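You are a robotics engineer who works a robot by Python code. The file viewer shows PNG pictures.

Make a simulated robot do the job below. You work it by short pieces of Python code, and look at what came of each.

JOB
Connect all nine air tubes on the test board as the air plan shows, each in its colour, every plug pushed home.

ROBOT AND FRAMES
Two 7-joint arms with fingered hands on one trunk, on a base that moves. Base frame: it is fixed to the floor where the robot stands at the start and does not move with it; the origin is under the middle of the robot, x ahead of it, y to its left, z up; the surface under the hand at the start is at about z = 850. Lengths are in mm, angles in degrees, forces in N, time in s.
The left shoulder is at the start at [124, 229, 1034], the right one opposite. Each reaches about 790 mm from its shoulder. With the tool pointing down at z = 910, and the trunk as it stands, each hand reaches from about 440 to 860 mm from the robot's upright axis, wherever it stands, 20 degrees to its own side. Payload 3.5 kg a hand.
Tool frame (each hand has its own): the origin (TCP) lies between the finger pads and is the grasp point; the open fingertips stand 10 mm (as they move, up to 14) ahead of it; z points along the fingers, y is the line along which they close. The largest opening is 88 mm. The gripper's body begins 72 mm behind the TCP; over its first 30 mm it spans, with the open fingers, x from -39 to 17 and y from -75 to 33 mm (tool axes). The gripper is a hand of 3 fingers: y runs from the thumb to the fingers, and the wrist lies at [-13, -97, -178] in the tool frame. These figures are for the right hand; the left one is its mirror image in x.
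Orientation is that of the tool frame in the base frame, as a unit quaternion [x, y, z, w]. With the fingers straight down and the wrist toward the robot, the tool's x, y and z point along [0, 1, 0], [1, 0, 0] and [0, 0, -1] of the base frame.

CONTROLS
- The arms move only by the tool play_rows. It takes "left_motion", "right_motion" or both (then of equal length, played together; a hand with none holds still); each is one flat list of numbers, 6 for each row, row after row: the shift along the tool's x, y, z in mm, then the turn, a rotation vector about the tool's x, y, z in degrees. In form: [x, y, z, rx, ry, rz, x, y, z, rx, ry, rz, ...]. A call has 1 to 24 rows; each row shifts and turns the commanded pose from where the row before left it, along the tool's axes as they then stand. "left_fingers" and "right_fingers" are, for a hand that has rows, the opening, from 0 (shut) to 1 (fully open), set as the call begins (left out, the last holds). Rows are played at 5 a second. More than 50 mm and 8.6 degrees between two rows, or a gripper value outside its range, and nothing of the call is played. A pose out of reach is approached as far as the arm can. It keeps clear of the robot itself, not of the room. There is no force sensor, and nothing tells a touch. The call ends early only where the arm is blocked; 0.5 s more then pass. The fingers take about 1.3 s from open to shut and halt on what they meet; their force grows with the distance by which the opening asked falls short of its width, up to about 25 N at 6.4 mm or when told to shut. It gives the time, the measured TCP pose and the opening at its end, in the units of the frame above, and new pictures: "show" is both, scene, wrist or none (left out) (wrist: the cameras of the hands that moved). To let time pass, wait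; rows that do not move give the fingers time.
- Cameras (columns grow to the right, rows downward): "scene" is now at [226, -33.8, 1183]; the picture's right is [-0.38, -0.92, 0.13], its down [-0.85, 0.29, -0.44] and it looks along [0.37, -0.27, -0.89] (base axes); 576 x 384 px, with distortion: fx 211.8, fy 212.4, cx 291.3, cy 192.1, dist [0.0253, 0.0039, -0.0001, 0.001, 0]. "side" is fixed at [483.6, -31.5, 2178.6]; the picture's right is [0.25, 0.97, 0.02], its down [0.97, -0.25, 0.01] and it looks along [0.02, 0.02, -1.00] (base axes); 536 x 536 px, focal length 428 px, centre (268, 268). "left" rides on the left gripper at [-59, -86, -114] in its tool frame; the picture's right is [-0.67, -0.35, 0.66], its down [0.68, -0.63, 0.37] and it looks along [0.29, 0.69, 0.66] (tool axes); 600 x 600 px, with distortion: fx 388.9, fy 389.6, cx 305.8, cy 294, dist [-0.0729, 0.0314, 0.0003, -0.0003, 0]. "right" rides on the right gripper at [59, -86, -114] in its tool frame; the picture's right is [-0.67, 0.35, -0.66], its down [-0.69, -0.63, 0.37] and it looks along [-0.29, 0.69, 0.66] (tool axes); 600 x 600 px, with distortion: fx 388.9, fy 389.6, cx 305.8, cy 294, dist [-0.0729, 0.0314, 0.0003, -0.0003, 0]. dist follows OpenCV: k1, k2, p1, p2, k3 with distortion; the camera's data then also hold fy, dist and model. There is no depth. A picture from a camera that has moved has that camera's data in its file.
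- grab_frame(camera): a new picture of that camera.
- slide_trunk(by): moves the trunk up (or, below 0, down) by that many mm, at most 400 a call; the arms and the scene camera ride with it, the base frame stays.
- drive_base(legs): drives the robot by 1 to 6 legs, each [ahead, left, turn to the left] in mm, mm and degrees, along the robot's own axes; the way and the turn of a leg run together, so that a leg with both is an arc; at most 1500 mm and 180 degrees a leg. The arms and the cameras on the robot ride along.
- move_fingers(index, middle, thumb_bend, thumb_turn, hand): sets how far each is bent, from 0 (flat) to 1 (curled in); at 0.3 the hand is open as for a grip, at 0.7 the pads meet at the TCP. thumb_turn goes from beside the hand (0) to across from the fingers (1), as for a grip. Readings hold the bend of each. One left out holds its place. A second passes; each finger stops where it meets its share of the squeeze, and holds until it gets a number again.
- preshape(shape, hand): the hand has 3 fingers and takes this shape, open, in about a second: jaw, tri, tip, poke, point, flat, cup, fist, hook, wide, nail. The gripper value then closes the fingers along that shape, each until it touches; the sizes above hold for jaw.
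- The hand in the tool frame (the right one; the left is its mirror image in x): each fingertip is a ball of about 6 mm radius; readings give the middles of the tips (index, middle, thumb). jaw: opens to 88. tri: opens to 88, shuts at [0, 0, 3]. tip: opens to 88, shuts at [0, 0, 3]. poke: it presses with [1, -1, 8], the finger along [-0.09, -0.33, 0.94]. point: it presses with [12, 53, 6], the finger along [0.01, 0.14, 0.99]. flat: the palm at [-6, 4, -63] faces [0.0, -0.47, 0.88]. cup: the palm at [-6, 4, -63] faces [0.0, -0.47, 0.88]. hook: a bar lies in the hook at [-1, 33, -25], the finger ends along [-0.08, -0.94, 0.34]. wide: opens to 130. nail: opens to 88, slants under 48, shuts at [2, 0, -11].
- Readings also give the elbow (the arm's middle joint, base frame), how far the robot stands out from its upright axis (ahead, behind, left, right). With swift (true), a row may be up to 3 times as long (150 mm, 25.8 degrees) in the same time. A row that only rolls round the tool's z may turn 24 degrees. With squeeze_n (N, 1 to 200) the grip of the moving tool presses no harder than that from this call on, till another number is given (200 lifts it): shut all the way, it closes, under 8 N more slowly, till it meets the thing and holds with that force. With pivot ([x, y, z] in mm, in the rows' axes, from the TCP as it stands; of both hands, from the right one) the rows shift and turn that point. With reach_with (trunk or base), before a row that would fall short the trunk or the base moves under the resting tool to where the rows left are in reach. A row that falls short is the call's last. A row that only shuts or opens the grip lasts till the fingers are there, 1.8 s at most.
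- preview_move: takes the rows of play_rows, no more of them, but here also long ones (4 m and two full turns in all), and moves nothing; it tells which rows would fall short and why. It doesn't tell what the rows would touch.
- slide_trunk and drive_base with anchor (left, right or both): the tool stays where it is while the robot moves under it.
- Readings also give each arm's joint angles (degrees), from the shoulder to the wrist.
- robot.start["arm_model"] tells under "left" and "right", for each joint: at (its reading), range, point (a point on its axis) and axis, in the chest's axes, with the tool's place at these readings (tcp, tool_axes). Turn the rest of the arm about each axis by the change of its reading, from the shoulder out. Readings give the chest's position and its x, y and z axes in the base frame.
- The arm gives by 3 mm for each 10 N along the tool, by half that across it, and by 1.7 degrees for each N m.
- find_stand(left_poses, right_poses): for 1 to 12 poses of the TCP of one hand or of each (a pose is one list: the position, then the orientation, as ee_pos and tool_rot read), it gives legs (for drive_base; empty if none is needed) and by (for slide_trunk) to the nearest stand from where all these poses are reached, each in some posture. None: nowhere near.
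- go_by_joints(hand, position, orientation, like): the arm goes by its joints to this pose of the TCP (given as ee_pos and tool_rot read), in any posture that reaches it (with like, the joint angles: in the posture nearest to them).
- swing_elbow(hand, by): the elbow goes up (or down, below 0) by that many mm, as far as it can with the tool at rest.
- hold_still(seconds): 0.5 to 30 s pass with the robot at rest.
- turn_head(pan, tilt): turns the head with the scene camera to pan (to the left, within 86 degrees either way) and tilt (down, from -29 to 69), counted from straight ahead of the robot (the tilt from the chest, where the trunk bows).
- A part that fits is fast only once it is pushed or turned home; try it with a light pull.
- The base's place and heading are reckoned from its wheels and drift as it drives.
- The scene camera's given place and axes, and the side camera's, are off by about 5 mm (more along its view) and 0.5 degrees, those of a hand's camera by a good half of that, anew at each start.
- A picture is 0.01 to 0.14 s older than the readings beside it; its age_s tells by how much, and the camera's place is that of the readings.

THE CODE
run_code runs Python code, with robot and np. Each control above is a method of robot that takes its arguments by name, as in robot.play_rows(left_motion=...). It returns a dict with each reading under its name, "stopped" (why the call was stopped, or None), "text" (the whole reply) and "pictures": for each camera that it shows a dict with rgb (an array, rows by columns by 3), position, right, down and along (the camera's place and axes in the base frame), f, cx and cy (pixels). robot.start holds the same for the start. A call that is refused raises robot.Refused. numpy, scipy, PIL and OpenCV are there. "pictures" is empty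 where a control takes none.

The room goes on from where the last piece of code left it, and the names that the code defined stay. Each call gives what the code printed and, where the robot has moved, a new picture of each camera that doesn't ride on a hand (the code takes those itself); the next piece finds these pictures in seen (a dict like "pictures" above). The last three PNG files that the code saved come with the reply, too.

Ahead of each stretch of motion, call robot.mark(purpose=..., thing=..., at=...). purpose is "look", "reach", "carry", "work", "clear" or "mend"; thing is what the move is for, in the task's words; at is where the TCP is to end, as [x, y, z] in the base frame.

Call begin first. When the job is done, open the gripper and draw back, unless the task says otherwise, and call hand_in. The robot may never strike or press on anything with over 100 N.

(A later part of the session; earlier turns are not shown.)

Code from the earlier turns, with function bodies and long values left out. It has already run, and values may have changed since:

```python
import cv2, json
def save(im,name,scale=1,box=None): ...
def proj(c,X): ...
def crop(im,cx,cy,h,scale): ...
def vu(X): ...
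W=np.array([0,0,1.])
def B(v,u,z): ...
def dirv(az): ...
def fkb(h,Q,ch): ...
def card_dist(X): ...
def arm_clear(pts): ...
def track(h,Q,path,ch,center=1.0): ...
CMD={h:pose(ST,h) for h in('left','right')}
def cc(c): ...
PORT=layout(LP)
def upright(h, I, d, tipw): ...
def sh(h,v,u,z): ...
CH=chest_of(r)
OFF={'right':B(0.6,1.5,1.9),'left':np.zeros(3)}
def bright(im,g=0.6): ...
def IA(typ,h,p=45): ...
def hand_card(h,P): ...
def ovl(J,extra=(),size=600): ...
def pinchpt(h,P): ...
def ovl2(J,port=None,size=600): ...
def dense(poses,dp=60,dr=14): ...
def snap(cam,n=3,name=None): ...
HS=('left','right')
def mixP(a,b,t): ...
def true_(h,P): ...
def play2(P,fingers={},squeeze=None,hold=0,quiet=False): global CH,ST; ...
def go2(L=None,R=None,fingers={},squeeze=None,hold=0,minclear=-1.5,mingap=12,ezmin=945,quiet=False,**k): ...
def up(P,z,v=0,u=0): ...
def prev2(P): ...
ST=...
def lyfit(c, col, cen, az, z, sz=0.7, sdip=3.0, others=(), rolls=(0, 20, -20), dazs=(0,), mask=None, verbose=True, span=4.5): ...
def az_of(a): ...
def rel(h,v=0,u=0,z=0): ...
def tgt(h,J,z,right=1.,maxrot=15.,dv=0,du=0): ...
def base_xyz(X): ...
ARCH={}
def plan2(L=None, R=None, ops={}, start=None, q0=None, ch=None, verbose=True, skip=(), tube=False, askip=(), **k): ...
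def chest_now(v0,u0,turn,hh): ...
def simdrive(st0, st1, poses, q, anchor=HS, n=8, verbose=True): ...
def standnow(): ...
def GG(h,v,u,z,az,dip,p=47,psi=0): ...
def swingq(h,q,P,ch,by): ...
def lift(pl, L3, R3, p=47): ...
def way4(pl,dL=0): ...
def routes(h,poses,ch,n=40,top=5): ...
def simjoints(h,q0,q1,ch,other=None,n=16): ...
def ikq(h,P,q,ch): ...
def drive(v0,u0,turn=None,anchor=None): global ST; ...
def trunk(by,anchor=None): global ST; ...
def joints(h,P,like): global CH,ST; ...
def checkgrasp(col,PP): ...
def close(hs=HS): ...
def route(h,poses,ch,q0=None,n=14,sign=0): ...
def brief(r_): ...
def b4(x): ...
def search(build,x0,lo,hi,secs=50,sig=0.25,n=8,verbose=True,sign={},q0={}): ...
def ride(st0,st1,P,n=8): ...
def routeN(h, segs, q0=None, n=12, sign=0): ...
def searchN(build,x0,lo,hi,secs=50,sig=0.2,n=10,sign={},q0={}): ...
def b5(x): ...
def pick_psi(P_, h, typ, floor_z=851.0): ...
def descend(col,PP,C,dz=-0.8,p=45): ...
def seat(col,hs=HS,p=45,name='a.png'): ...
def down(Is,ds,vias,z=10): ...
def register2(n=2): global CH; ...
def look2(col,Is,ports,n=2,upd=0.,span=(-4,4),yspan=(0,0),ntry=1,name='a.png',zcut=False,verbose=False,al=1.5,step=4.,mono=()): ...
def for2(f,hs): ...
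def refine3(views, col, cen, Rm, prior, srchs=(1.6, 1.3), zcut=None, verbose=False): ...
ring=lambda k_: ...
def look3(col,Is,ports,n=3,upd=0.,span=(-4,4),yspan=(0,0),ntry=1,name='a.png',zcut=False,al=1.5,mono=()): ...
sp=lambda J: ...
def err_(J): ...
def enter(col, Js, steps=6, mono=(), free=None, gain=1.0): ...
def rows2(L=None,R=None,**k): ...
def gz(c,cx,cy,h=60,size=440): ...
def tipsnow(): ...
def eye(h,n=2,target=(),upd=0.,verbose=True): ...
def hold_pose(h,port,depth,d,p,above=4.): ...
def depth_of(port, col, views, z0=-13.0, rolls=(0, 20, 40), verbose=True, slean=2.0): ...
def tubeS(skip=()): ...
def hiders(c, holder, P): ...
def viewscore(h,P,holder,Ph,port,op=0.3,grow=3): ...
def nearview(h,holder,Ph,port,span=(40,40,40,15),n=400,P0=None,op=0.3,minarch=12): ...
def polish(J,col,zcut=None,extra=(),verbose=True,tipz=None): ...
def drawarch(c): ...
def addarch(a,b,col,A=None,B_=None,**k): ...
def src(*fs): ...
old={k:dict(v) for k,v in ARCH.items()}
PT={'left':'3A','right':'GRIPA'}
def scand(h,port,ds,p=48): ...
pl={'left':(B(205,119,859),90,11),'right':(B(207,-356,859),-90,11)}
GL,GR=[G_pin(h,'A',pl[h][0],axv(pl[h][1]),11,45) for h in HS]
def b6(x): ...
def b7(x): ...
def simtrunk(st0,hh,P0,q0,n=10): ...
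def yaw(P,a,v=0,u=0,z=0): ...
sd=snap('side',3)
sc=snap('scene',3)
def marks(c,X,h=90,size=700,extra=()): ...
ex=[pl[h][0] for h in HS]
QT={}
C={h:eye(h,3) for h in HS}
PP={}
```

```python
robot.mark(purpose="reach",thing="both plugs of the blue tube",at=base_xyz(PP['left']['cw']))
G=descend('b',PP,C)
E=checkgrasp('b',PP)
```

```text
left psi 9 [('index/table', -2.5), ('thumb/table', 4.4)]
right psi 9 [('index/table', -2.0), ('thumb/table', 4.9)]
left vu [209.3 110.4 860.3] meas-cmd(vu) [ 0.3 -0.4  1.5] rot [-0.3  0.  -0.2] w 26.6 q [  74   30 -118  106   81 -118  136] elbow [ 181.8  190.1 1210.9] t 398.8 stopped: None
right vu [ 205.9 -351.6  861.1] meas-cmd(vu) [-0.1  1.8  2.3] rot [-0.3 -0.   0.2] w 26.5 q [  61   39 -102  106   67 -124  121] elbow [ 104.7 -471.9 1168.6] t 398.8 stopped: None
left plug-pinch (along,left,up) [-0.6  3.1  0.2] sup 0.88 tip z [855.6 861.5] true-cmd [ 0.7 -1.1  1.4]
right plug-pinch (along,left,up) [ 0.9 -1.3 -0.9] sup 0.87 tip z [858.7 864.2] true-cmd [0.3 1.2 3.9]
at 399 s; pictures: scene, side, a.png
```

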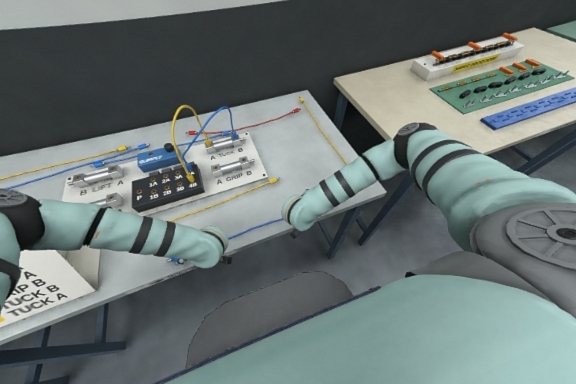

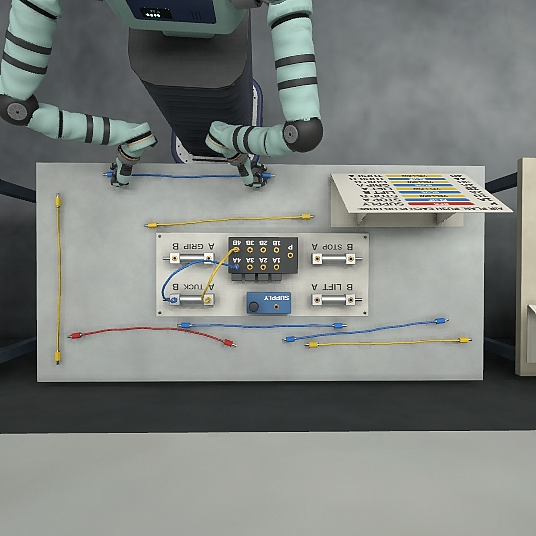

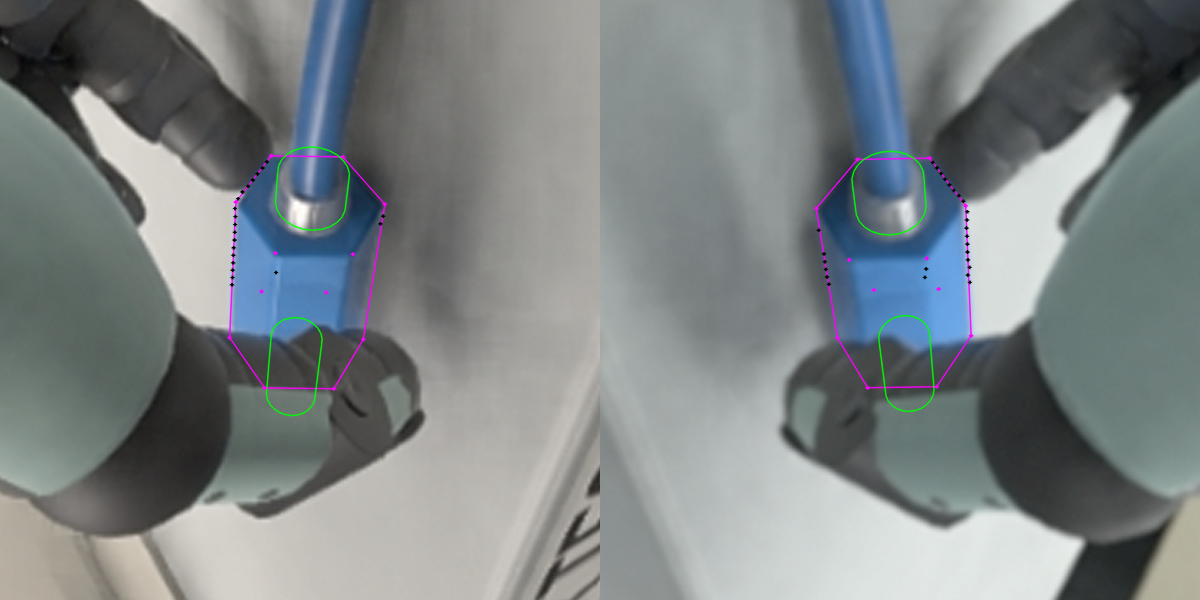

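```python
print(close())
Is=seat('b')
```

```text
left tips [[-0.4, 12.9, 4.3], [-0.4, -7.3, 2.2]] apart 20.3 w 8.3
right tips [[0.4, 11.1, 4.0], [0.3, -10.3, 2.3]] apart 21.5 w 7.4
True
left pads off their flats (deg) [ -4. -18.] along [1.1 0.9] pitch 48 sup 0.74
right pads off their flats (deg) [12. 12.] along [ 0.4 -1.6] pitch 45 sup 0.81
at 400 s; pictures: scene, side, a.png
```

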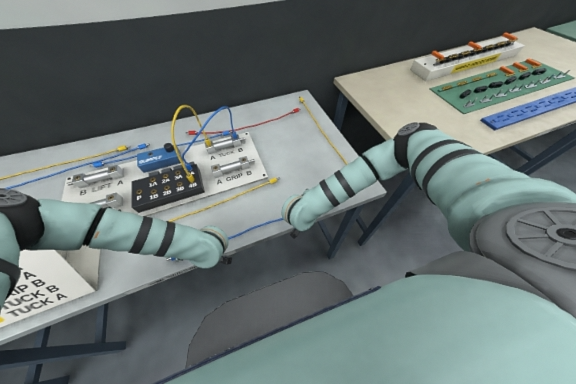

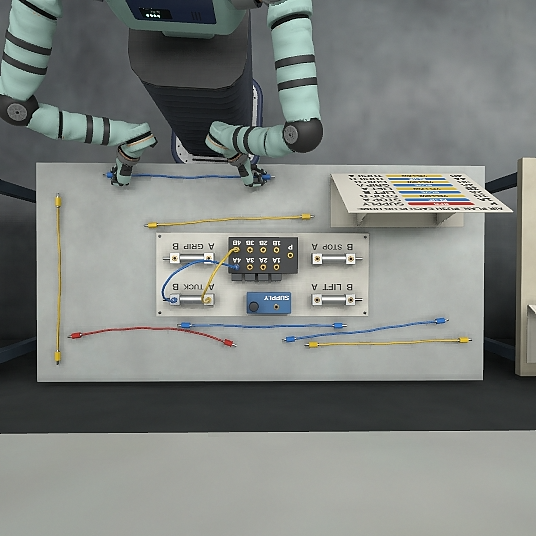

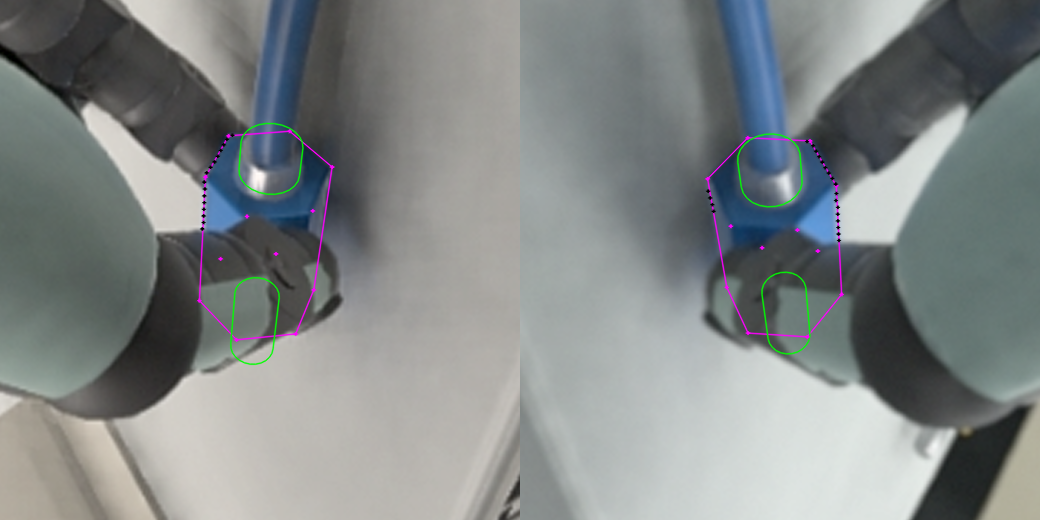

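```python
OFF['left']=B(-0.3,-1.3,1.3);OFF['right']=B(0.9,0,2.6)
pl={h:(pinchpt(h,true_(h,CMD[h]))+2*PP[h]['a'],az_of(PP[h]['a']),PP[h]['psi']) for h in HS};print({h:(vu(pl[h][0]),pl[h][1:]) for h in HS})
stA=standnow()
def way(x):
    lv,lu,ca,av,au,bv,bu,dv,du,dt,dL,dR=x;L3=B(lv,lu,950);w=lift(pl,L3,L3+dirv(ca)*434);c2=az_of(B(bv-av,bu-au,0))
    w['left']+=[GG('left',av,au,985,180+c2-12,88)];w['right']+=[GG('right',bv,bu,985,c2,88)]
    B_=(stA[0]+dv,stA[1]+du,stA[2]+dt,stA[3])
    w2={h:[upright(h,IA('A',h,48),d,PORT[PT[h]]+W*z) for z in(50,-14)] for h,d in(('left',dL),('right',dR))}
    return w,B_,w2
def b8(x):
    w,B_,w2=way(x);c0,c1=chest_now(*stA),chest_now(*B_);Q_=c1[1]@c0[1].T;e=[vu(c1[0]+Q_@(pinchpt(h,w[h][-1])-c0[0])) for h in HS];sp=np.hypot(*(e[0]-e[1])[:2])
    pen=min(40,30+min(0,e[0][1]-95),30+min(0,420-e[0][0]),30+min(0,410-e[1][0]),30+min(0,-50-e[1][1]),30+min(0,sp-190),30+min(0,300-sp))
    return {h:[(stA,[true_(h,CMD[h])]+w[h]),(B_,w2[h])] for h in HS},pen
best=searchN(b8,[290,110,-85,330,115,330,-110,70,20,-3,-117,84],[220,60,-105,280,40,280,-220,0,-40,-20,-128,74],[340,170,-75,400,170,400,-40,120,100,15,-114,100],secs=3,sig=0.15,q0={h:ST[h+'_joint angles'] for h in HS})
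print(ST['time_s'])
```

```text
{'left': (array([207.9, 113.2, 858. ]), (np.float64(90.67461941138978), np.float64(9.0))), 'right': (array([ 206.1, -357.1,  859.3]), (np.float64(-91.70489386454359), np.float64(9.0)))}
13 tries; score 13 [290, 107, -86, 328, 104, 330, -110, 62, 23, -3, -117, 84] pen 30 (mg,ez,card,self,err,q2,q6)
   left [20, 130, 9, 81, 30, 50, 25] [75, 30, -118, 106, 81, -118, 136] -> [66, 34, -118, 29, 9, 63, 108]
   right [28, 93, 262, 86, 30, 32, 21] [61, 40, -102, 106, 67, -124, 121] -> [51, 18, -66, 61, 43, -21, 88]
400.5
at 400 s; pictures: none, as the robot has not moved
```

```python
best=searchN(b8,best[2],[220,40,-105,280,20,280,-220,0,-40,-20,-128,74],[340,170,-75,400,170,400,-40,120,120,15,-114,100],secs=70,sig=0.15,q0={h:ST[h+'_joint angles'] for h in HS})
w,SB,w2=way(best[2]);print(np.round(SB))
P,info,q=plan2(w['left'],w['right'],tube=True,dp=36,dr=7.5);prev2(P)
Pe={h:P[h][-1] for h in HS};ride(stA,SB,Pe)
P2,q2,c2=simdrive(stA,SB,Pe,q,anchor=())
P3,info,q3=plan2(w2['left'],w2['right'],start=P2,q0=q2,ch=c2,tube=True)
```

```text
290 tries; score 22 [272, 79, -81, 330, 98, 342, -205, 49, 12, -3, -114, 91] pen 19 (mg,ez,card,self,err,q2,q6)
   left [18, 123, 19, 81, 30, 50, 25] [75, 30, -118, 106, 81, -118, 136] -> [64, 31, -118, 20, 9, 66, 110]
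   right [28, 107, 269, 86, 30, 27, 21] [61, 40, -102, 106, 67, -124, 121] -> [58, 15, -75, 48, 96, -13, 38]
[-106.  -81.   -6.  251.]
   left {'err': 0.0, 'mg': 18, 'ez': 1217, 'card': 55, 'self': 115, 'clear': ('index/table', 14.5, 1), 'q': [79, 72, -115, 99, 53, 15, 83], 'arch': (114, '4B-TUCKA', 14), 'archend': 114}
   right {'err': 0.0, 'mg': 27, 'ez': 1178, 'card': 521, 'self': 124, 'clear': ('index/table', 15.6, 1), 'q': [52, 55, -69, 98, 62, -23, 80], 'arch': (177, '4A-TUCKB', 14), 'archend': 177}
   {'gap': (123, 0), 'rows': 14, 'tube': [(466,), (465,), (463,), (460,), (456,), (452,), (447,), (443,), (437,), (422,), (397,), (370, 137), (343, 133), (316, 132), (303, 130)]}
every row is in reach
   tube to arches [123, 117, 110, 103, 97, 90, 84, 78] ends [387.  84. 987.] [ 384. -219.  987.]
   drive (mg,card,arch,clear,err) {'left': [33, 35, 56, 68, 0], 'right': [48, 525, 153, 99, 0]} leg 40
   left {'err': 0.0, 'mg': 19, 'ez': 1170, 'card': 23, 'self': 182, 'clear': ('index/manifold', 9.1, 7), 'q': [63, 31, -112, 21, 3, 66, 111], 'arch': (27, '4A-TUCKB', 6), 'archend': 31}
   right {'err': 0.0, 'mg': 37, 'ez': 1135, 'card': 407, 'self': 131, 'clear': ('index/grip', 9.1, 7), 'q': [57, 14, -72, 48, 93, -14, 38], 'arch': (38, '4A-TUCKB', 5), 'archend': 78}
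   {'gap': (109, 6), 'rows': 7, 'tube': [(303, 78), (284, 70), (245, 56), (207, 48), (170, 34), (134, 10), (126, 6), (126, 6)]}
at 400 s; pictures: scene, side
```

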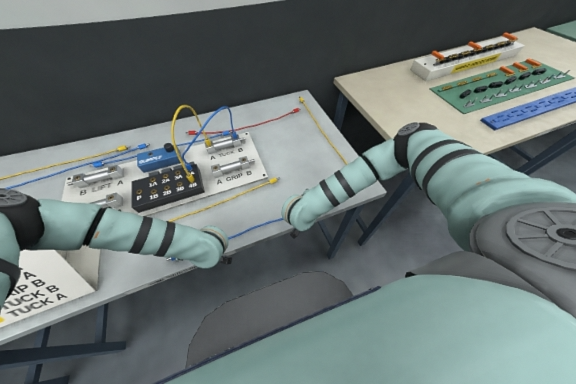

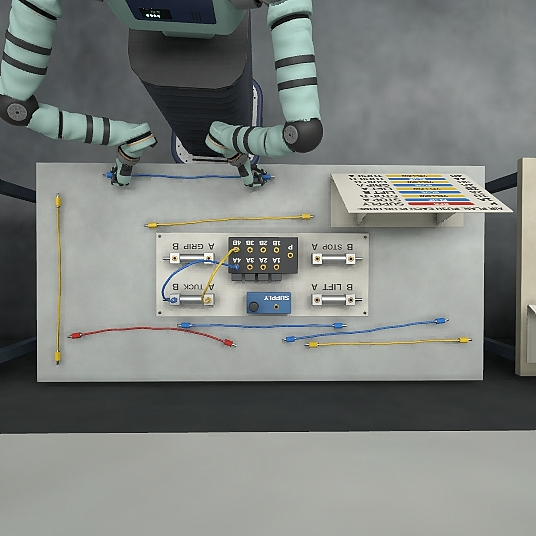

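```python
robot.mark(purpose="carry",thing="blue tube to 3A and GRIP A",at=base_xyz(w2['left'][0][0]))
go2(w['left'],w['right'],dp=36,dr=7.5)
Is=seat('b',p=48);tipsnow()
```

```text
left vu [330.  100.8 986.1] meas-cmd(vu) [-0.5  0.  -1.2] rot [-0.1  0.1  0. ] w 11.0 q [ 67  75 -98 100  18   9 115] elbow [  78.9  383.2 1285.9] t 404.7 stopped: None
right vu [ 342.6 -207.2  987.4] meas-cmd(vu) [1.  0.2 1.4] rot [0.2 0.2 0. ] w 7.6 q [ 57  56 -76  99  55 -19  89] elbow [  67.2 -546.3 1207.1] t 404.7 stopped: None
left pads off their flats (deg) [-7. -3.] along [ 0.1 -0.2] pitch 53 sup 0.82
right pads off their flats (deg) [10. -2.] along [-0.4 -2. ] pitch 50 sup 0.86
404.7 {'left': ([[-0.4, 12.9, 2.9], [0.1, -9.6, 2.0]], 11.0), 'right': ([[0.4, 11.1, 4.0], [0.7, -11.0, 2.0]], 7.6)}
at 405 s; pictures: scene, side, a.png
```

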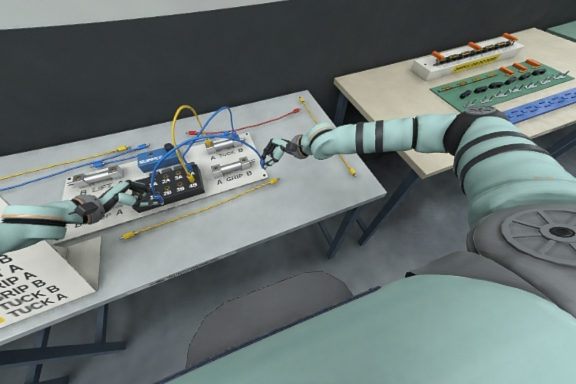

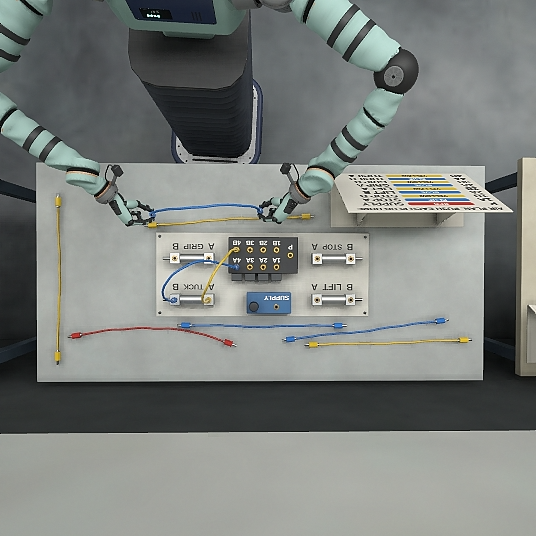

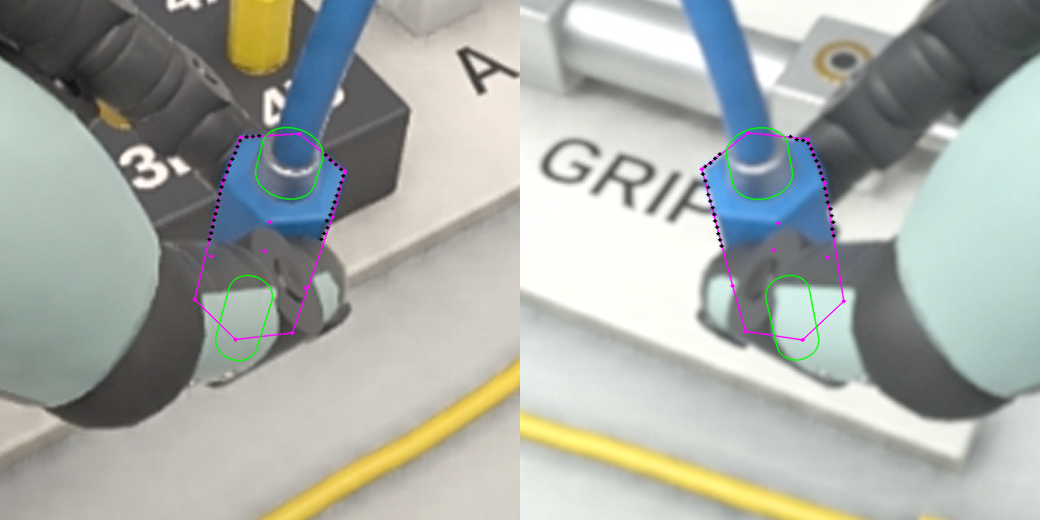

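```python
stA=standnow();SB=(-98,-83,-6,stA[3]);Pe={h:true_(h,CMD[h]) for h in HS};q={h:ST[h+'_joint angles'] for h in HS}
P2,q2,c2=simdrive(stA,SB,Pe,q,anchor=())
DS={'left':-114,'right':88}
wf={h:[upright(h,Is[h],DS[h],PORT[PT[h]]+W*z) for z in(52,10)] for h in HS}
P3,info,q3=plan2(wf['left'],wf['right'],start=P2,q0=q2,ch=c2,tube=True)
if info['left']['card']>12:
    drive(*SB[:3]);register2()
    wf={h:[upright(h,Is[h],DS[h],PORT[PT[h]]+W*z) for z in(52,10)] for h in HS}
    P3,info,q3=plan2(wf['left'],wf['right'],tube=True,dp=30);prev2(P3)
```

```text
drive (mg,card,arch,clear,err) {'left': [45, 32, 49, 64, 0], 'right': [48, 525, 149, 97, 0]} leg 36
   left {'err': 0.0, 'mg': 28, 'ez': 1186, 'card': 14, 'self': 199, 'clear': ('index/plug4A', 22.1, 7), 'q': [63, 37, -106, 30, 0, 65, 113], 'arch': (28, '4A-TUCKB', 7), 'archend': 28}
   right {'err': 0.0, 'mg': 42, 'ez': 1141, 'card': 406, 'self': 144, 'clear': ('index/grip', 31.5, 7), 'q': [58, 19, -73, 59, 59, -15, 79], 'arch': (41, '4A-TUCKB', 5), 'archend': 67}
   {'gap': (111, 6), 'rows': 7, 'tube': [(303, 71), (285, 64), (251, 53), (216, 47), (181, 40), (148, 17), (128, 5), (128, 5)]}
leg [55. 15. -3.] now (array([-99.1, -81.2]), np.float64(-6.230607211342708)) None | time_s: 406.9
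drift [-2.5  3.8] turn 0.37 8
   left {'err': 0.0, 'mg': 38, 'ez': 1195, 'card': 9, 'self': 215, 'clear': ('index/plug4A', 22.1, 8), 'q': [65, 43, -103, 40, -1, 59, 114], 'arch': (28, '4A-TUCKB', 8), 'archend': 28}
   right {'err': 0.0, 'mg': 44, 'ez': 1129, 'card': 406, 'self': 148, 'clear': ('index/grip', 31.5, 8), 'q': [57, 21, -70, 65, 51, -19, 86], 'arch': (39, '4A-TUCKB', 6), 'archend': 67}
   {'gap': (111, 7), 'rows': 8, 'tube': [(303, 68), (288, 65), (258, 57), (228, 50), (198, 48), (169, 30), (140, 12), (128, 5), (128, 5)]}
every row is in reach
at 409 s; pictures: scene, side
```

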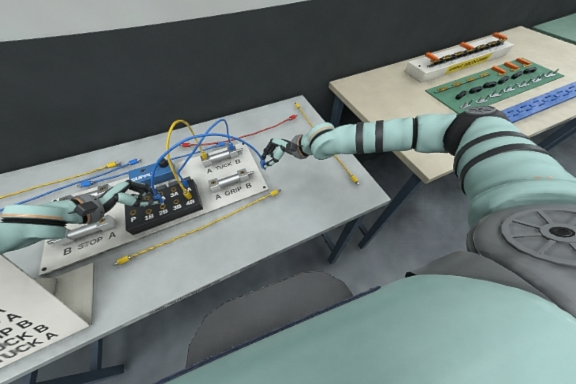

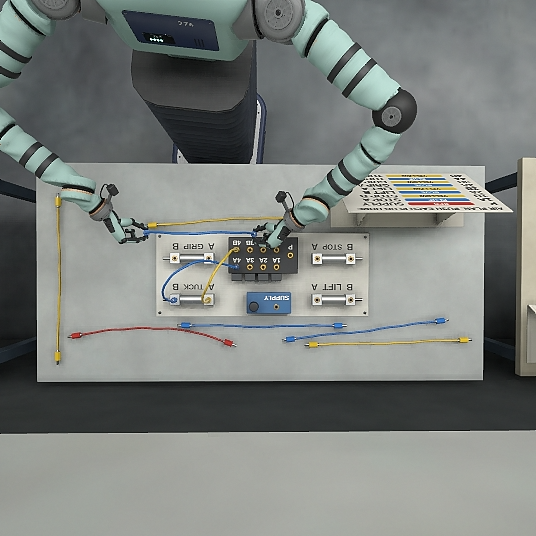

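```python
for dL in(-110,-114,-120,-128):
    wl=[upright('left',Is['left'],dL,PORT['3A']+W*z) for z in(52,10,-22)]
    for by in(0,40):
        q=np.array(ST['left_joint angles'],float)
        if by: q=swingq('left',q,true_('left',CMD['left']),CH,by)
        path=dense([true_('left',CMD['left'])]+wl,30,8);T=track('left',q,path,CH);pts=fkb('left',T['hist'][:,0],CH)[2]
        print(dL,by,'arm',arm_clear(pts).round().astype(int),'hand',[round(hand_card('left',p_)) for p_ in path[::2]],'mg',T['mg'].round(),T['Q'][0].round(),'wrist',vu(pts[-1,5]).round(),'elbow',vu(pts[-1,3]).round())
    PR_=upright('right',Is['right'],88,PORT['GRIPA']+W*2);PL_=upright('left',Is['left'],dL,PORT['3A']+W*2)
    print('   views',viewscore('left',PL_,'right',PR_,'GRIPA',0.05)[0],viewscore('right',PR_,'left',PL_,'3A',0.05)[0])
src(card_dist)
```

```text
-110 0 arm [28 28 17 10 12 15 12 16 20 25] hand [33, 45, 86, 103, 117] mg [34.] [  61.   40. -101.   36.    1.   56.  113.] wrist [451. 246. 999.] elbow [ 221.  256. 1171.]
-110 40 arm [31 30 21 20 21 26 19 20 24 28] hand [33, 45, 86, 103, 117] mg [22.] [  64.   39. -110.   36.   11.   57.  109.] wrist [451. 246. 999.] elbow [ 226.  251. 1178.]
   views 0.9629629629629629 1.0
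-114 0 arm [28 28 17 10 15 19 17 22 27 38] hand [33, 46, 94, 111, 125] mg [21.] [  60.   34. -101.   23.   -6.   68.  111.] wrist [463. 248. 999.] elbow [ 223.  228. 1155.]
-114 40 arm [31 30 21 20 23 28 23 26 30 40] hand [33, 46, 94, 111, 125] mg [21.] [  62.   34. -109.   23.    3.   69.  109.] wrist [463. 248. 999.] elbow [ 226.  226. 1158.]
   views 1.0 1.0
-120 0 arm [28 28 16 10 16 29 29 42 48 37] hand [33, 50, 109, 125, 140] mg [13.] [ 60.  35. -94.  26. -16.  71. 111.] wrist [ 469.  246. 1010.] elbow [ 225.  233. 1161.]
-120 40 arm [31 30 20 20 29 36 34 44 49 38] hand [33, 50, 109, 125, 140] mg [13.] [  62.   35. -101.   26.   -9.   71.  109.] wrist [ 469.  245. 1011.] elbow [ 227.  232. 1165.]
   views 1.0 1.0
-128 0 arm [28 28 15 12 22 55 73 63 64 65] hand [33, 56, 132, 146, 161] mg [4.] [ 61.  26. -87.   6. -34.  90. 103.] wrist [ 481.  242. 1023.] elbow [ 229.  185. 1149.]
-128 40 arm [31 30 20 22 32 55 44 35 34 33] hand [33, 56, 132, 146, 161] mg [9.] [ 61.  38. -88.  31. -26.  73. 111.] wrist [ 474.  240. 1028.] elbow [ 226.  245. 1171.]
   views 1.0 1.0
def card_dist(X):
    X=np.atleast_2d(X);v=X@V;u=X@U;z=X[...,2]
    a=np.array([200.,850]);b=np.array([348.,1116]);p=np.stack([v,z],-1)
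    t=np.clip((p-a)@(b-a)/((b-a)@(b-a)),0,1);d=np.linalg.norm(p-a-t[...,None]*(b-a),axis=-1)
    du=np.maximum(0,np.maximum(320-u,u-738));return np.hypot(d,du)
at 409 s; pictures: none, as the robot has not moved
```

```python
DS={'left':-111,'right':88}
wf={h:[up(mixP(true_(h,CMD[h]),upright(h,Is[h],DS[h],PORT[PT[h]]+W*60),0.4),22 if h=='left' else 8)]+[upright(h,Is[h],DS[h],PORT[PT[h]]+W*z) for z in(62,10)] for h in HS}
P3,info,q3=plan2(wf['left'],wf['right'],tube=True,dp=30);ok=prev2(P3)
if ok and info['left']['card']>15:
    robot.mark(purpose="carry",thing="blue tube to 3A and GRIP A",at=base_xyz(wf['left'][-1][0]))
    go2(wf['left'],wf['right'],dp=30,squeeze=15,fingers={'left':0,'right':0})
    Js=look3('b',Is,PT,3,upd=0.8,span=(-6,6));tipsnow()
```

```text
left {'err': 0.0, 'mg': 39, 'ez': 1202, 'card': 13, 'self': 222, 'clear': ('index/plug4A', 22.7, 9), 'q': [65, 46, -103, 46, 3, 53, 115], 'arch': (28, '4A-TUCKB', 9), 'archend': 28}
   right {'err': 0.0, 'mg': 44, 'ez': 1128, 'card': 406, 'self': 148, 'clear': ('index/grip', 31.5, 9), 'q': [57, 21, -70, 65, 51, -19, 86], 'arch': (32, '4A-TUCKB', 7), 'archend': 67}
   {'gap': (112, 8), 'rows': 9, 'tube': [(303, 68), (290, 67), (262, 60), (235, 55), (207, 51), (180, 37), (153, 20), (130, 6), (128, 5), (128, 5)]}
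every row is in reach
at 409 s; pictures: scene, side
```

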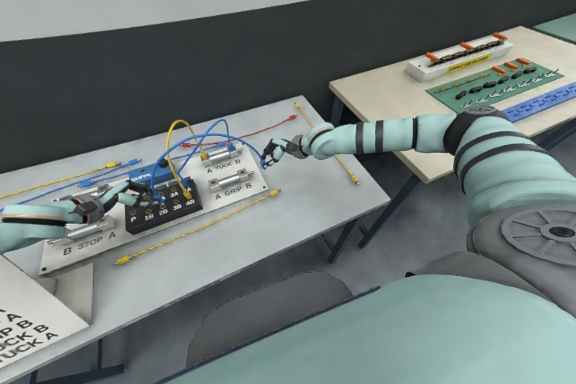

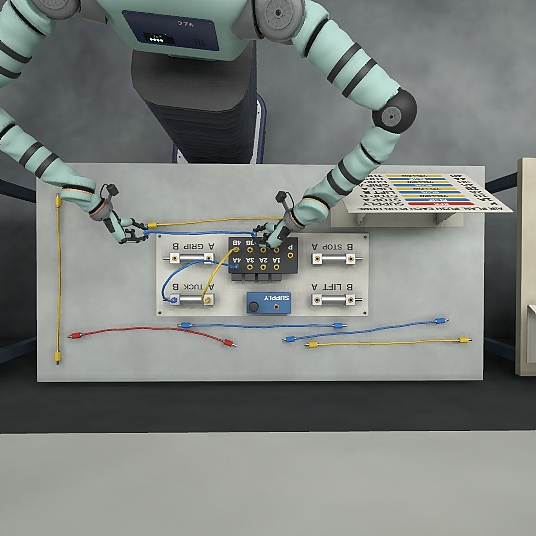

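```python
wf['left'][0]=up(wf['left'][0],0,0,-8)
P3,info,q3=plan2(wf['left'],wf['right'],tube=True,dp=30)
robot.mark(purpose="carry",thing="blue tube to 3A and GRIP A",at=base_xyz(wf['left'][-1][0]))
play2(P3,squeeze=15,fingers={'left':0,'right':0})
Js=look3('b',Is,PT,3,upd=0.8,span=(-6,6));tipsnow()
```

```text
left {'err': 0.0, 'mg': 39, 'ez': 1202, 'card': 14, 'self': 222, 'clear': ('index/plug4A', 22.7, 9), 'q': [65, 46, -103, 46, 3, 53, 115], 'arch': (28, '4A-TUCKB', 9), 'archend': 28}
   right {'err': 0.0, 'mg': 44, 'ez': 1128, 'card': 406, 'self': 148, 'clear': ('index/grip', 31.5, 9), 'q': [57, 21, -70, 65, 51, -19, 86], 'arch': (32, '4A-TUCKB', 7), 'archend': 67}
   {'gap': (112, 8), 'rows': 9, 'tube': [(303, 68), (288, 66), (257, 56), (228, 49), (201, 45), (176, 37), (151, 20), (129, 6), (128, 5), (128, 5)]}
left vu [487.3  72.2 938.1] meas-cmd(vu) [-3.9 -1.   4.9] rot [-0.4  0.1  0.2] w 9.9 q [  67   47 -106   48    8   52  113] elbow [ 230.5  275.4 1209.7] t 411.5 stopped: None
right vu [462.2 -59.  936.9] meas-cmd(vu) [-1.4 -1.1  5.7] rot [ 0.1  0.2 -0. ] w 9.2 q [ 58  22 -73  66  47 -18  92] elbow [ 162.7 -393.5 1138.1] t 411.5 stopped: None
left tip-3A [-2.2 -4.1 15.9] (coarse [-1.9 -3.4 15.5] ) lean [  0.4 -12.7] p 41.7 yaw 4.9 along -2.7 sup [0.77 0.28] med 0.26 true-cmd [-2.2  0.   3.7] nfix 6 5
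right tip-GRIPA [-2.1  4.2 12.6] (coarse [-2.2  4.3 12.6] ) lean [-4.8  6.3] p 43.9 yaw -4.7 along 2.8 sup [0.85 0.88] med 0.22 true-cmd [-0.8  0.4  6.4] nfix 5 6
411.5 {'left': ([[-1.2, 12.7, 4.3], [-1.3, -9.4, 2.2]], 9.9), 'right': ([[0.3, 11.6, 4.7], [0.8, -9.8, 1.8]], 9.2)}
at 412 s; pictures: scene, side, a.png
```

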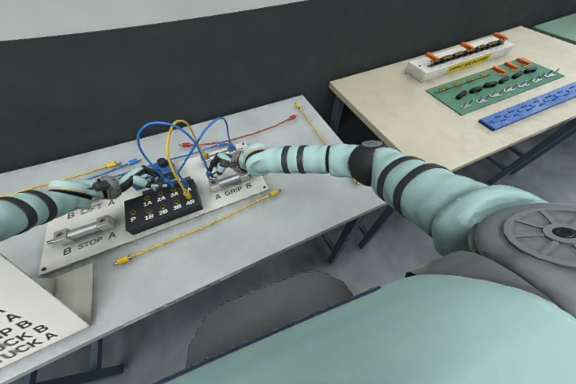

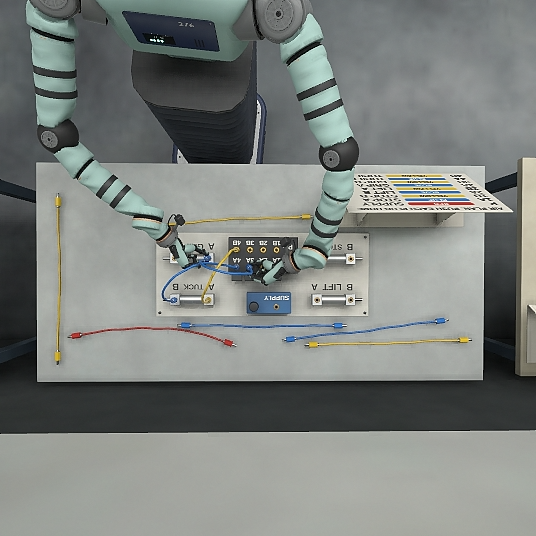

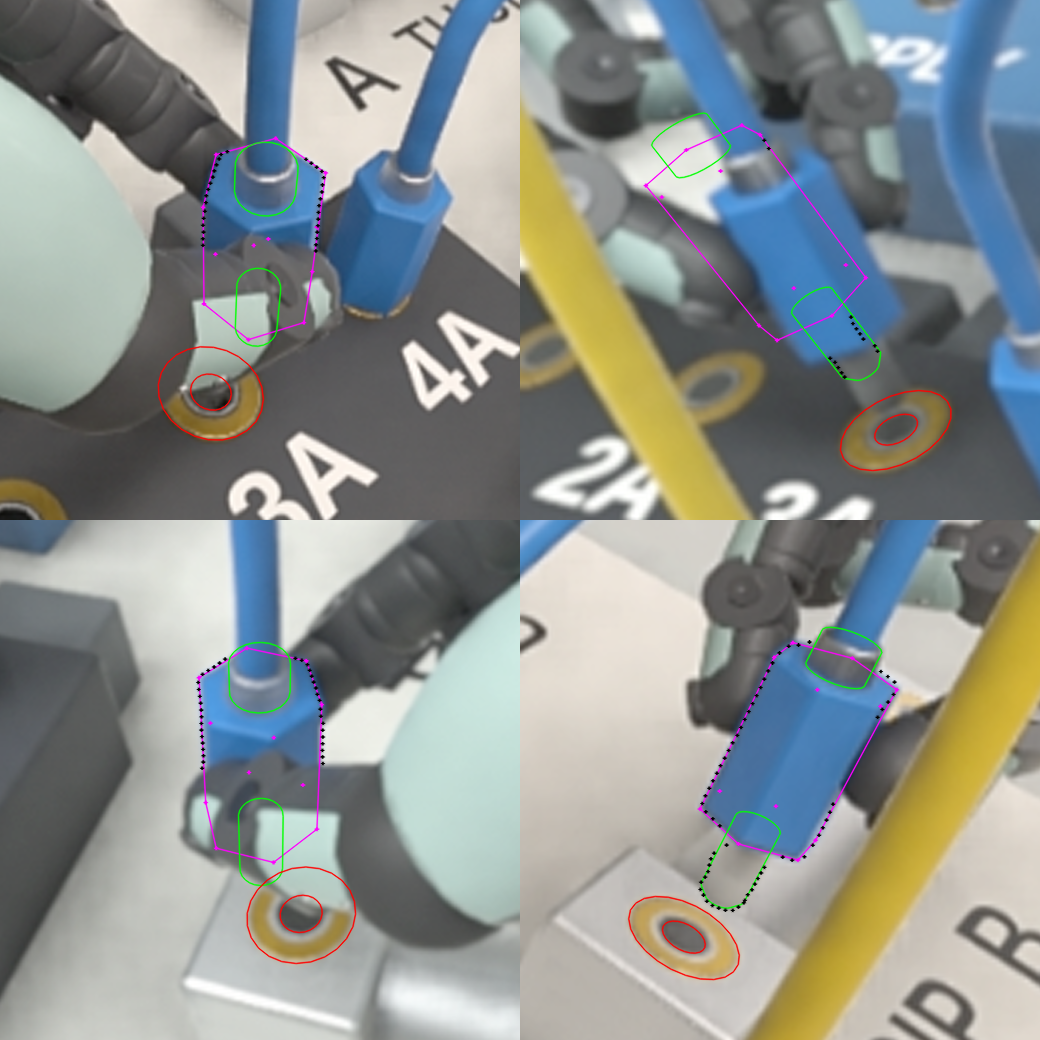

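```python
Js=look3('b',{'left':IA('A','left',47),'right':Js['right']},PT,3,upd=0.8,span=(-8,8),yspan=(-4,4),ntry=3);tipsnow()
for h in HS: print(h,vu(snap(h,1)['tool'][0]-CMD[h][0]))
```

```text
left tip-3A [-2.3 -5.3 10.1] (coarse [-2.2 -5.8 10.2] ) lean [-5.3 -6.7] p 45.3 yaw -2.6 along 3.0 sup [0.75 0.91] med 0.21 true-cmd [-2.2  0.   3.8] nfix 6 5
right tip-GRIPA [-2.1  4.2 12.6] (coarse [-2.2  4.5 12.7] ) lean [-4.9  6.1] p 44.0 yaw -4.8 along 3.2 sup [0.87 0.88] med 0.22 true-cmd [-1.   0.2  6.8] nfix 5 6
411.5 {'left': ([[-1.2, 12.7, 4.3], [-1.3, -9.4, 2.2]], 9.9), 'right': ([[0.3, 11.6, 4.7], [0.8, -9.8, 1.8]], 9.2)}
left [-2.9 -0.9  2.9]
right [-0.8 -0.8  7.4]
at 412 s; pictures: a.png
```

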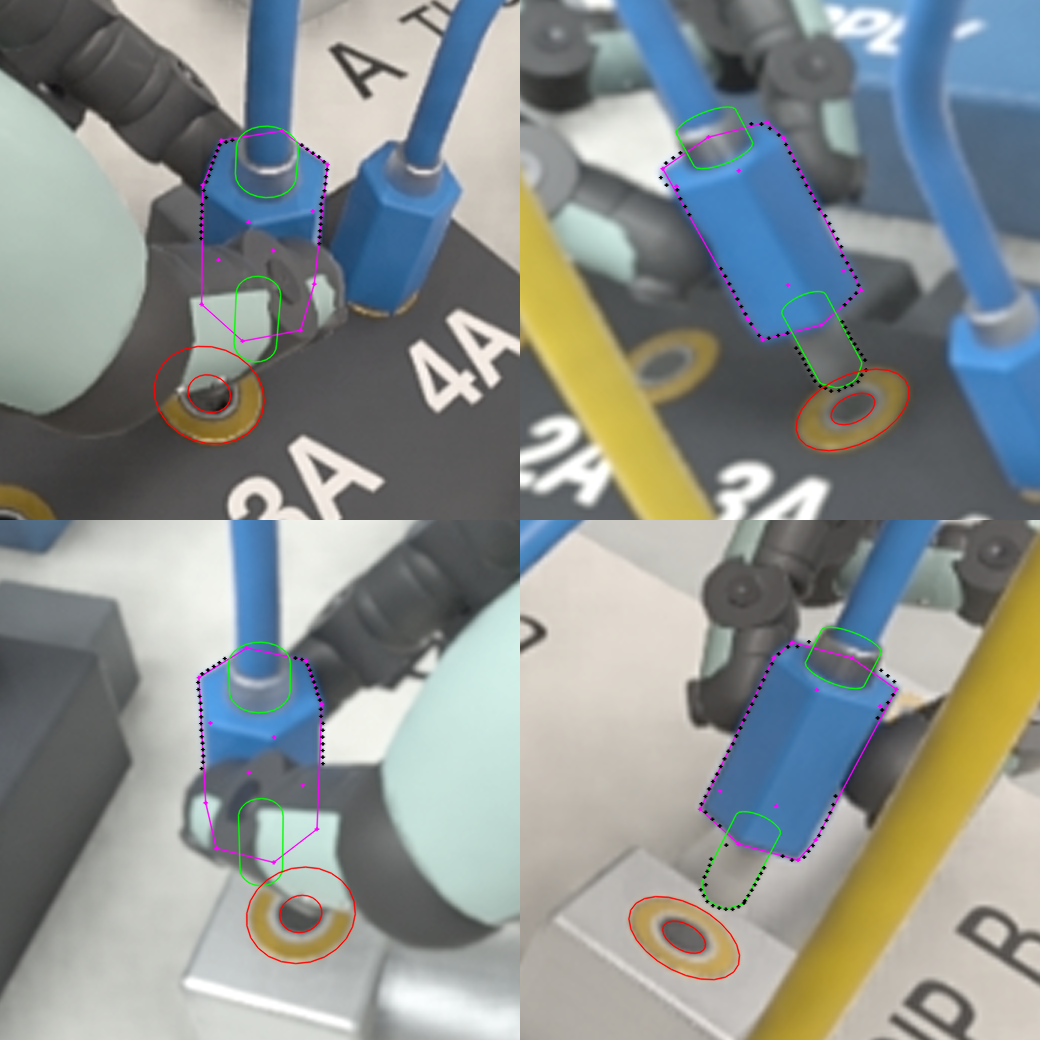

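```python
robot.mark(purpose="work",thing="blue plugs into 3A and GRIP A",at=base_xyz(tgt('left',Js['left'],-1.2)[0]))
FR={}
Js,ok=enter('b',Js,3,free=FR);print(ok);tipsnow()
```

```text
left hover
   right hover
left tip-3A [-0.8 -1.3  1.8] (coarse [-0.9 -1.5  1.7] ) lean [-0.4 -1.9] p 43.6 yaw -2.0 along 3.0 sup [0.77 0.9 ] med 0.16 true-cmd [-2.6 -0.3  3.5] nfix 6 4
right tip-GRIPA [0.1 1.1 1.9] (coarse [0.3 1.2 2. ] ) lean [1.2 2.2] p 41.6 yaw -3.8 along 3.2 sup [0.88 0.88] med 0.13 true-cmd [-1.3  0.4  6.6] nfix 4 6
   left hover
   right in
left tip-3A [ 0.  -0.1  1.2] (coarse [-1.9 -2.6  1.5] ) lean [-0.1 -0.4] p 43.0 yaw -2.1 along 3.2 sup [0.74 0.89] med 0.21 true-cmd [-2.7 -0.2  3.1] nfix 6 4
right tip-GRIPA [ 1.1 -0.2 -0.9] (coarse [ 1.   0.2 -0.8] ) lean [3.4 3.5] p 40.2 yaw -1.6 along 3.6 sup [0.9  0.89] med 0.15 true-cmd [-1.  -0.2  7.2] nfix 4 6
   left in
left tip-3A [ 0.9 -0.1 -0.3] (coarse [ 0.8 -0.2 -0.2] ) lean [-0.1 -0.8] p 42.6 yaw -1.9 along 3.1 sup [0.78 0.87] med 0.19 true-cmd [-1.7 -0.2  3.9] nfix 7 4
True
416.9 {'left': ([[-1.2, 12.7, 4.3], [-1.3, -9.4, 2.2]], 9.9), 'right': ([[0.3, 11.6, 4.7], [0.0, -10.6, 2.1]], 7.8)}
at 417 s; pictures: scene, side, a.png
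```

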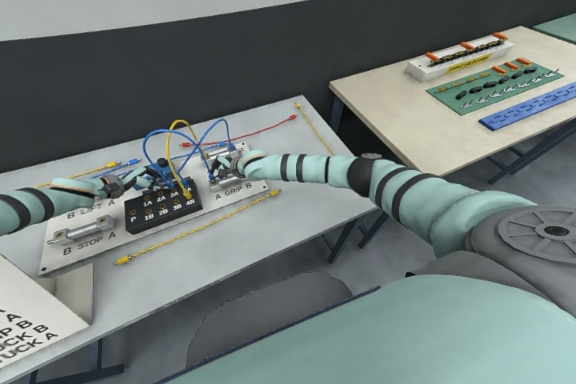

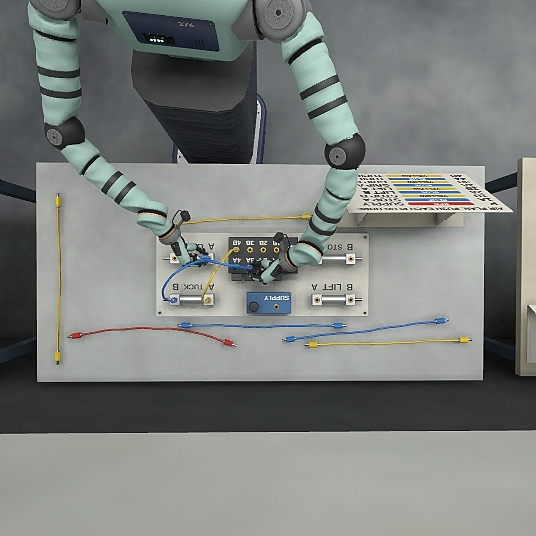

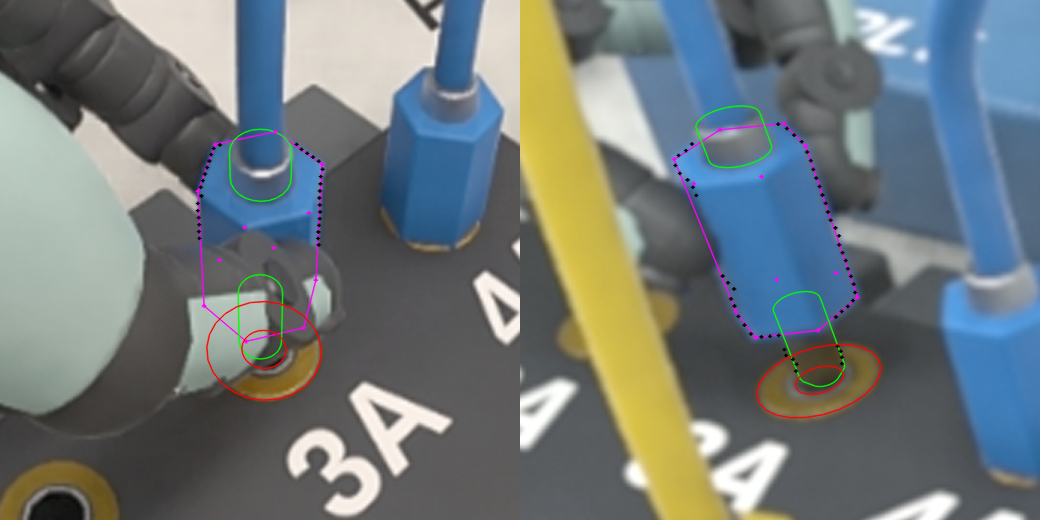

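```python
rows2([rel('left',-0.5,0.05,-0.7),rel('left',-0.8,0.1,-2)],[rel('right',-0.3,0.4,-0.7),rel('right',-0.5,0.7,-2)],quiet=True)
Js=look3('b',Js,PT,3,zcut=True,span=(0,0));tipsnow()
```

```text
left tip-3A [ 0.1 -0.2 -1.9] (coarse [ 0.  -0.3 -1.9] ) lean [ 1.3 -0.4] p 43.4 yaw -0.8 along 3.0 sup [0.78 0.9 ] med 0.15 true-cmd [-2.4 -0.6  4.1] nfix 5 3
right tip-GRIPA [ 0.3  0.4 -2.5] (coarse [ 0.2  0.6 -2.3] ) lean [2.9 3. ] p 40.8 yaw -2.2 along 3.1 sup [0.88 0.88] med 0.19 true-cmd [-1.1 -0.4  7.1] nfix 3 5
418.2 {'left': ([[-1.2, 12.7, 4.3], [-1.3, -9.4, 2.2]], 9.9), 'right': ([[0.3, 11.6, 4.7], [1.2, -10.9, 1.5]], 7.8)}
at 418 s; pictures: scene, side, a.png
```

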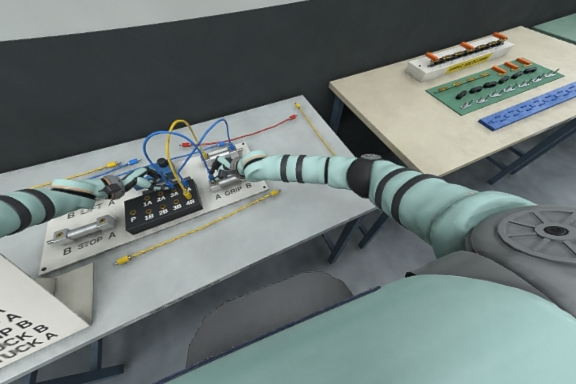

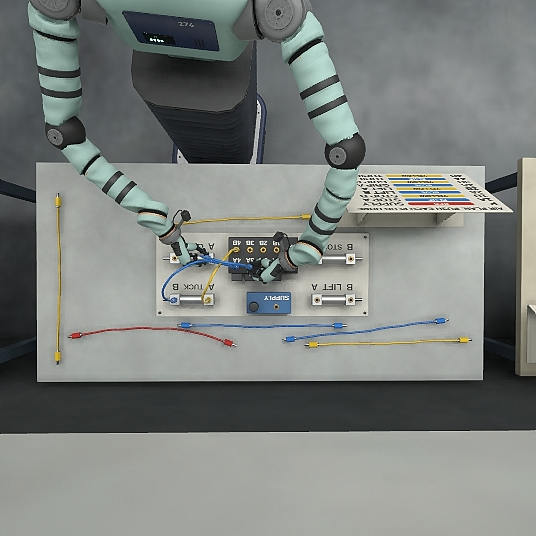

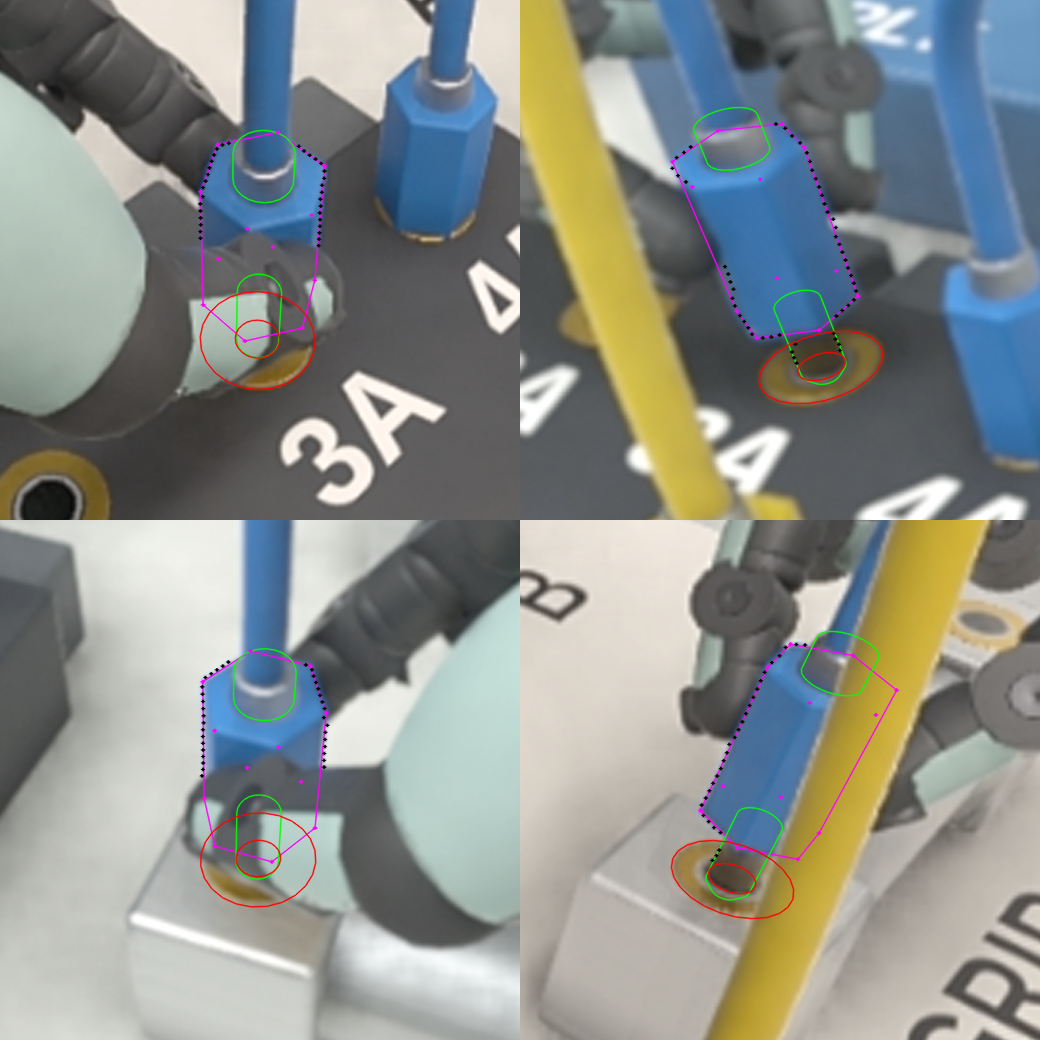

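```python
def push(mv,n=6):
    # mv: {hand:(dv,du,depth)}
    L={h:[rel(h,dv*min(1,(i+1)/2),du*min(1,(i+1)/2),-d*(i+1)/n) for i in range(n)] for h,(dv,du,d) in mv.items()}
    rows2(L.get('left'),L.get('right'),squeeze=25,fingers={h:0 for h in mv})
robot.mark(purpose="work",thing="push both blue plugs home",at=base_xyz(sh('left',0,0,-20)[0]))
push({'left':(0.4,0,20),'right':(1.1,1.1,19.5)})
def depths(col,hs=HS,name='a.png',own=True):
    C={h:eye(h,3,tuple(PT.values()),verbose=False) for h in HS};ims=[];out={}
    for h in hs:
        o='left' if h=='right' else 'right'
        J=depth_of(PT[h],col,[(C[o],hiders(C[o],h,C[h]['tool']))]+([(C[h],'own')] if own else []));out[h]=J['depth'];print('   ',h,'true-cmd',vu(C[h]['off']),'nfix',C[h]['nfix'],C[o]['nfix'])
        im=ovl2(J,PT[h],420);ims.append(np.pad(im,((0,0),(0,840-im.shape[1]),(0,0))))
    save(np.vstack(ims),name);return out
D=depths('b');tipsnow()
```

```text
left vu [488.3  73.8 912.3] meas-cmd(vu) [-2.5 -1.6 10.6] rot [-0.6 -0.2  0.5] w 8.8 q [  66   47 -105   52    8   40  109] elbow [ 227.1  275.1 1209.6] t 419.9 stopped: None
right vu [460.6 -59.1 909.1] meas-cmd(vu) [-2.9 -1.1 12.5] rot [-0.6  0.4 -0.1] w 7.2 q [ 53  17 -67  62  34 -21  91] elbow [ 146.1 -376.3 1110.5] t 419.9 stopped: None
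3A depth 13.2 lean [-2.5  0.6] sup 0.70 med 0.24 [40, 34]
    left true-cmd [-2.2 -0.2 10. ] nfix 4 1
GRIPA depth 13.9 lean [-0.4  0.8] sup 0.82 med 0.18 [23, 35]
    right true-cmd [-2.5 -1.1 13.2] nfix 1 4
419.9 {'left': ([[0.1, 13.1, 4.0], [-3.4, -6.1, 2.1]], 8.8), 'right': ([[0.1, 12.1, 5.0], [1.8, -8.0, 1.7]], 7.2)}
at 420 s; pictures: scene, side, a.png
```

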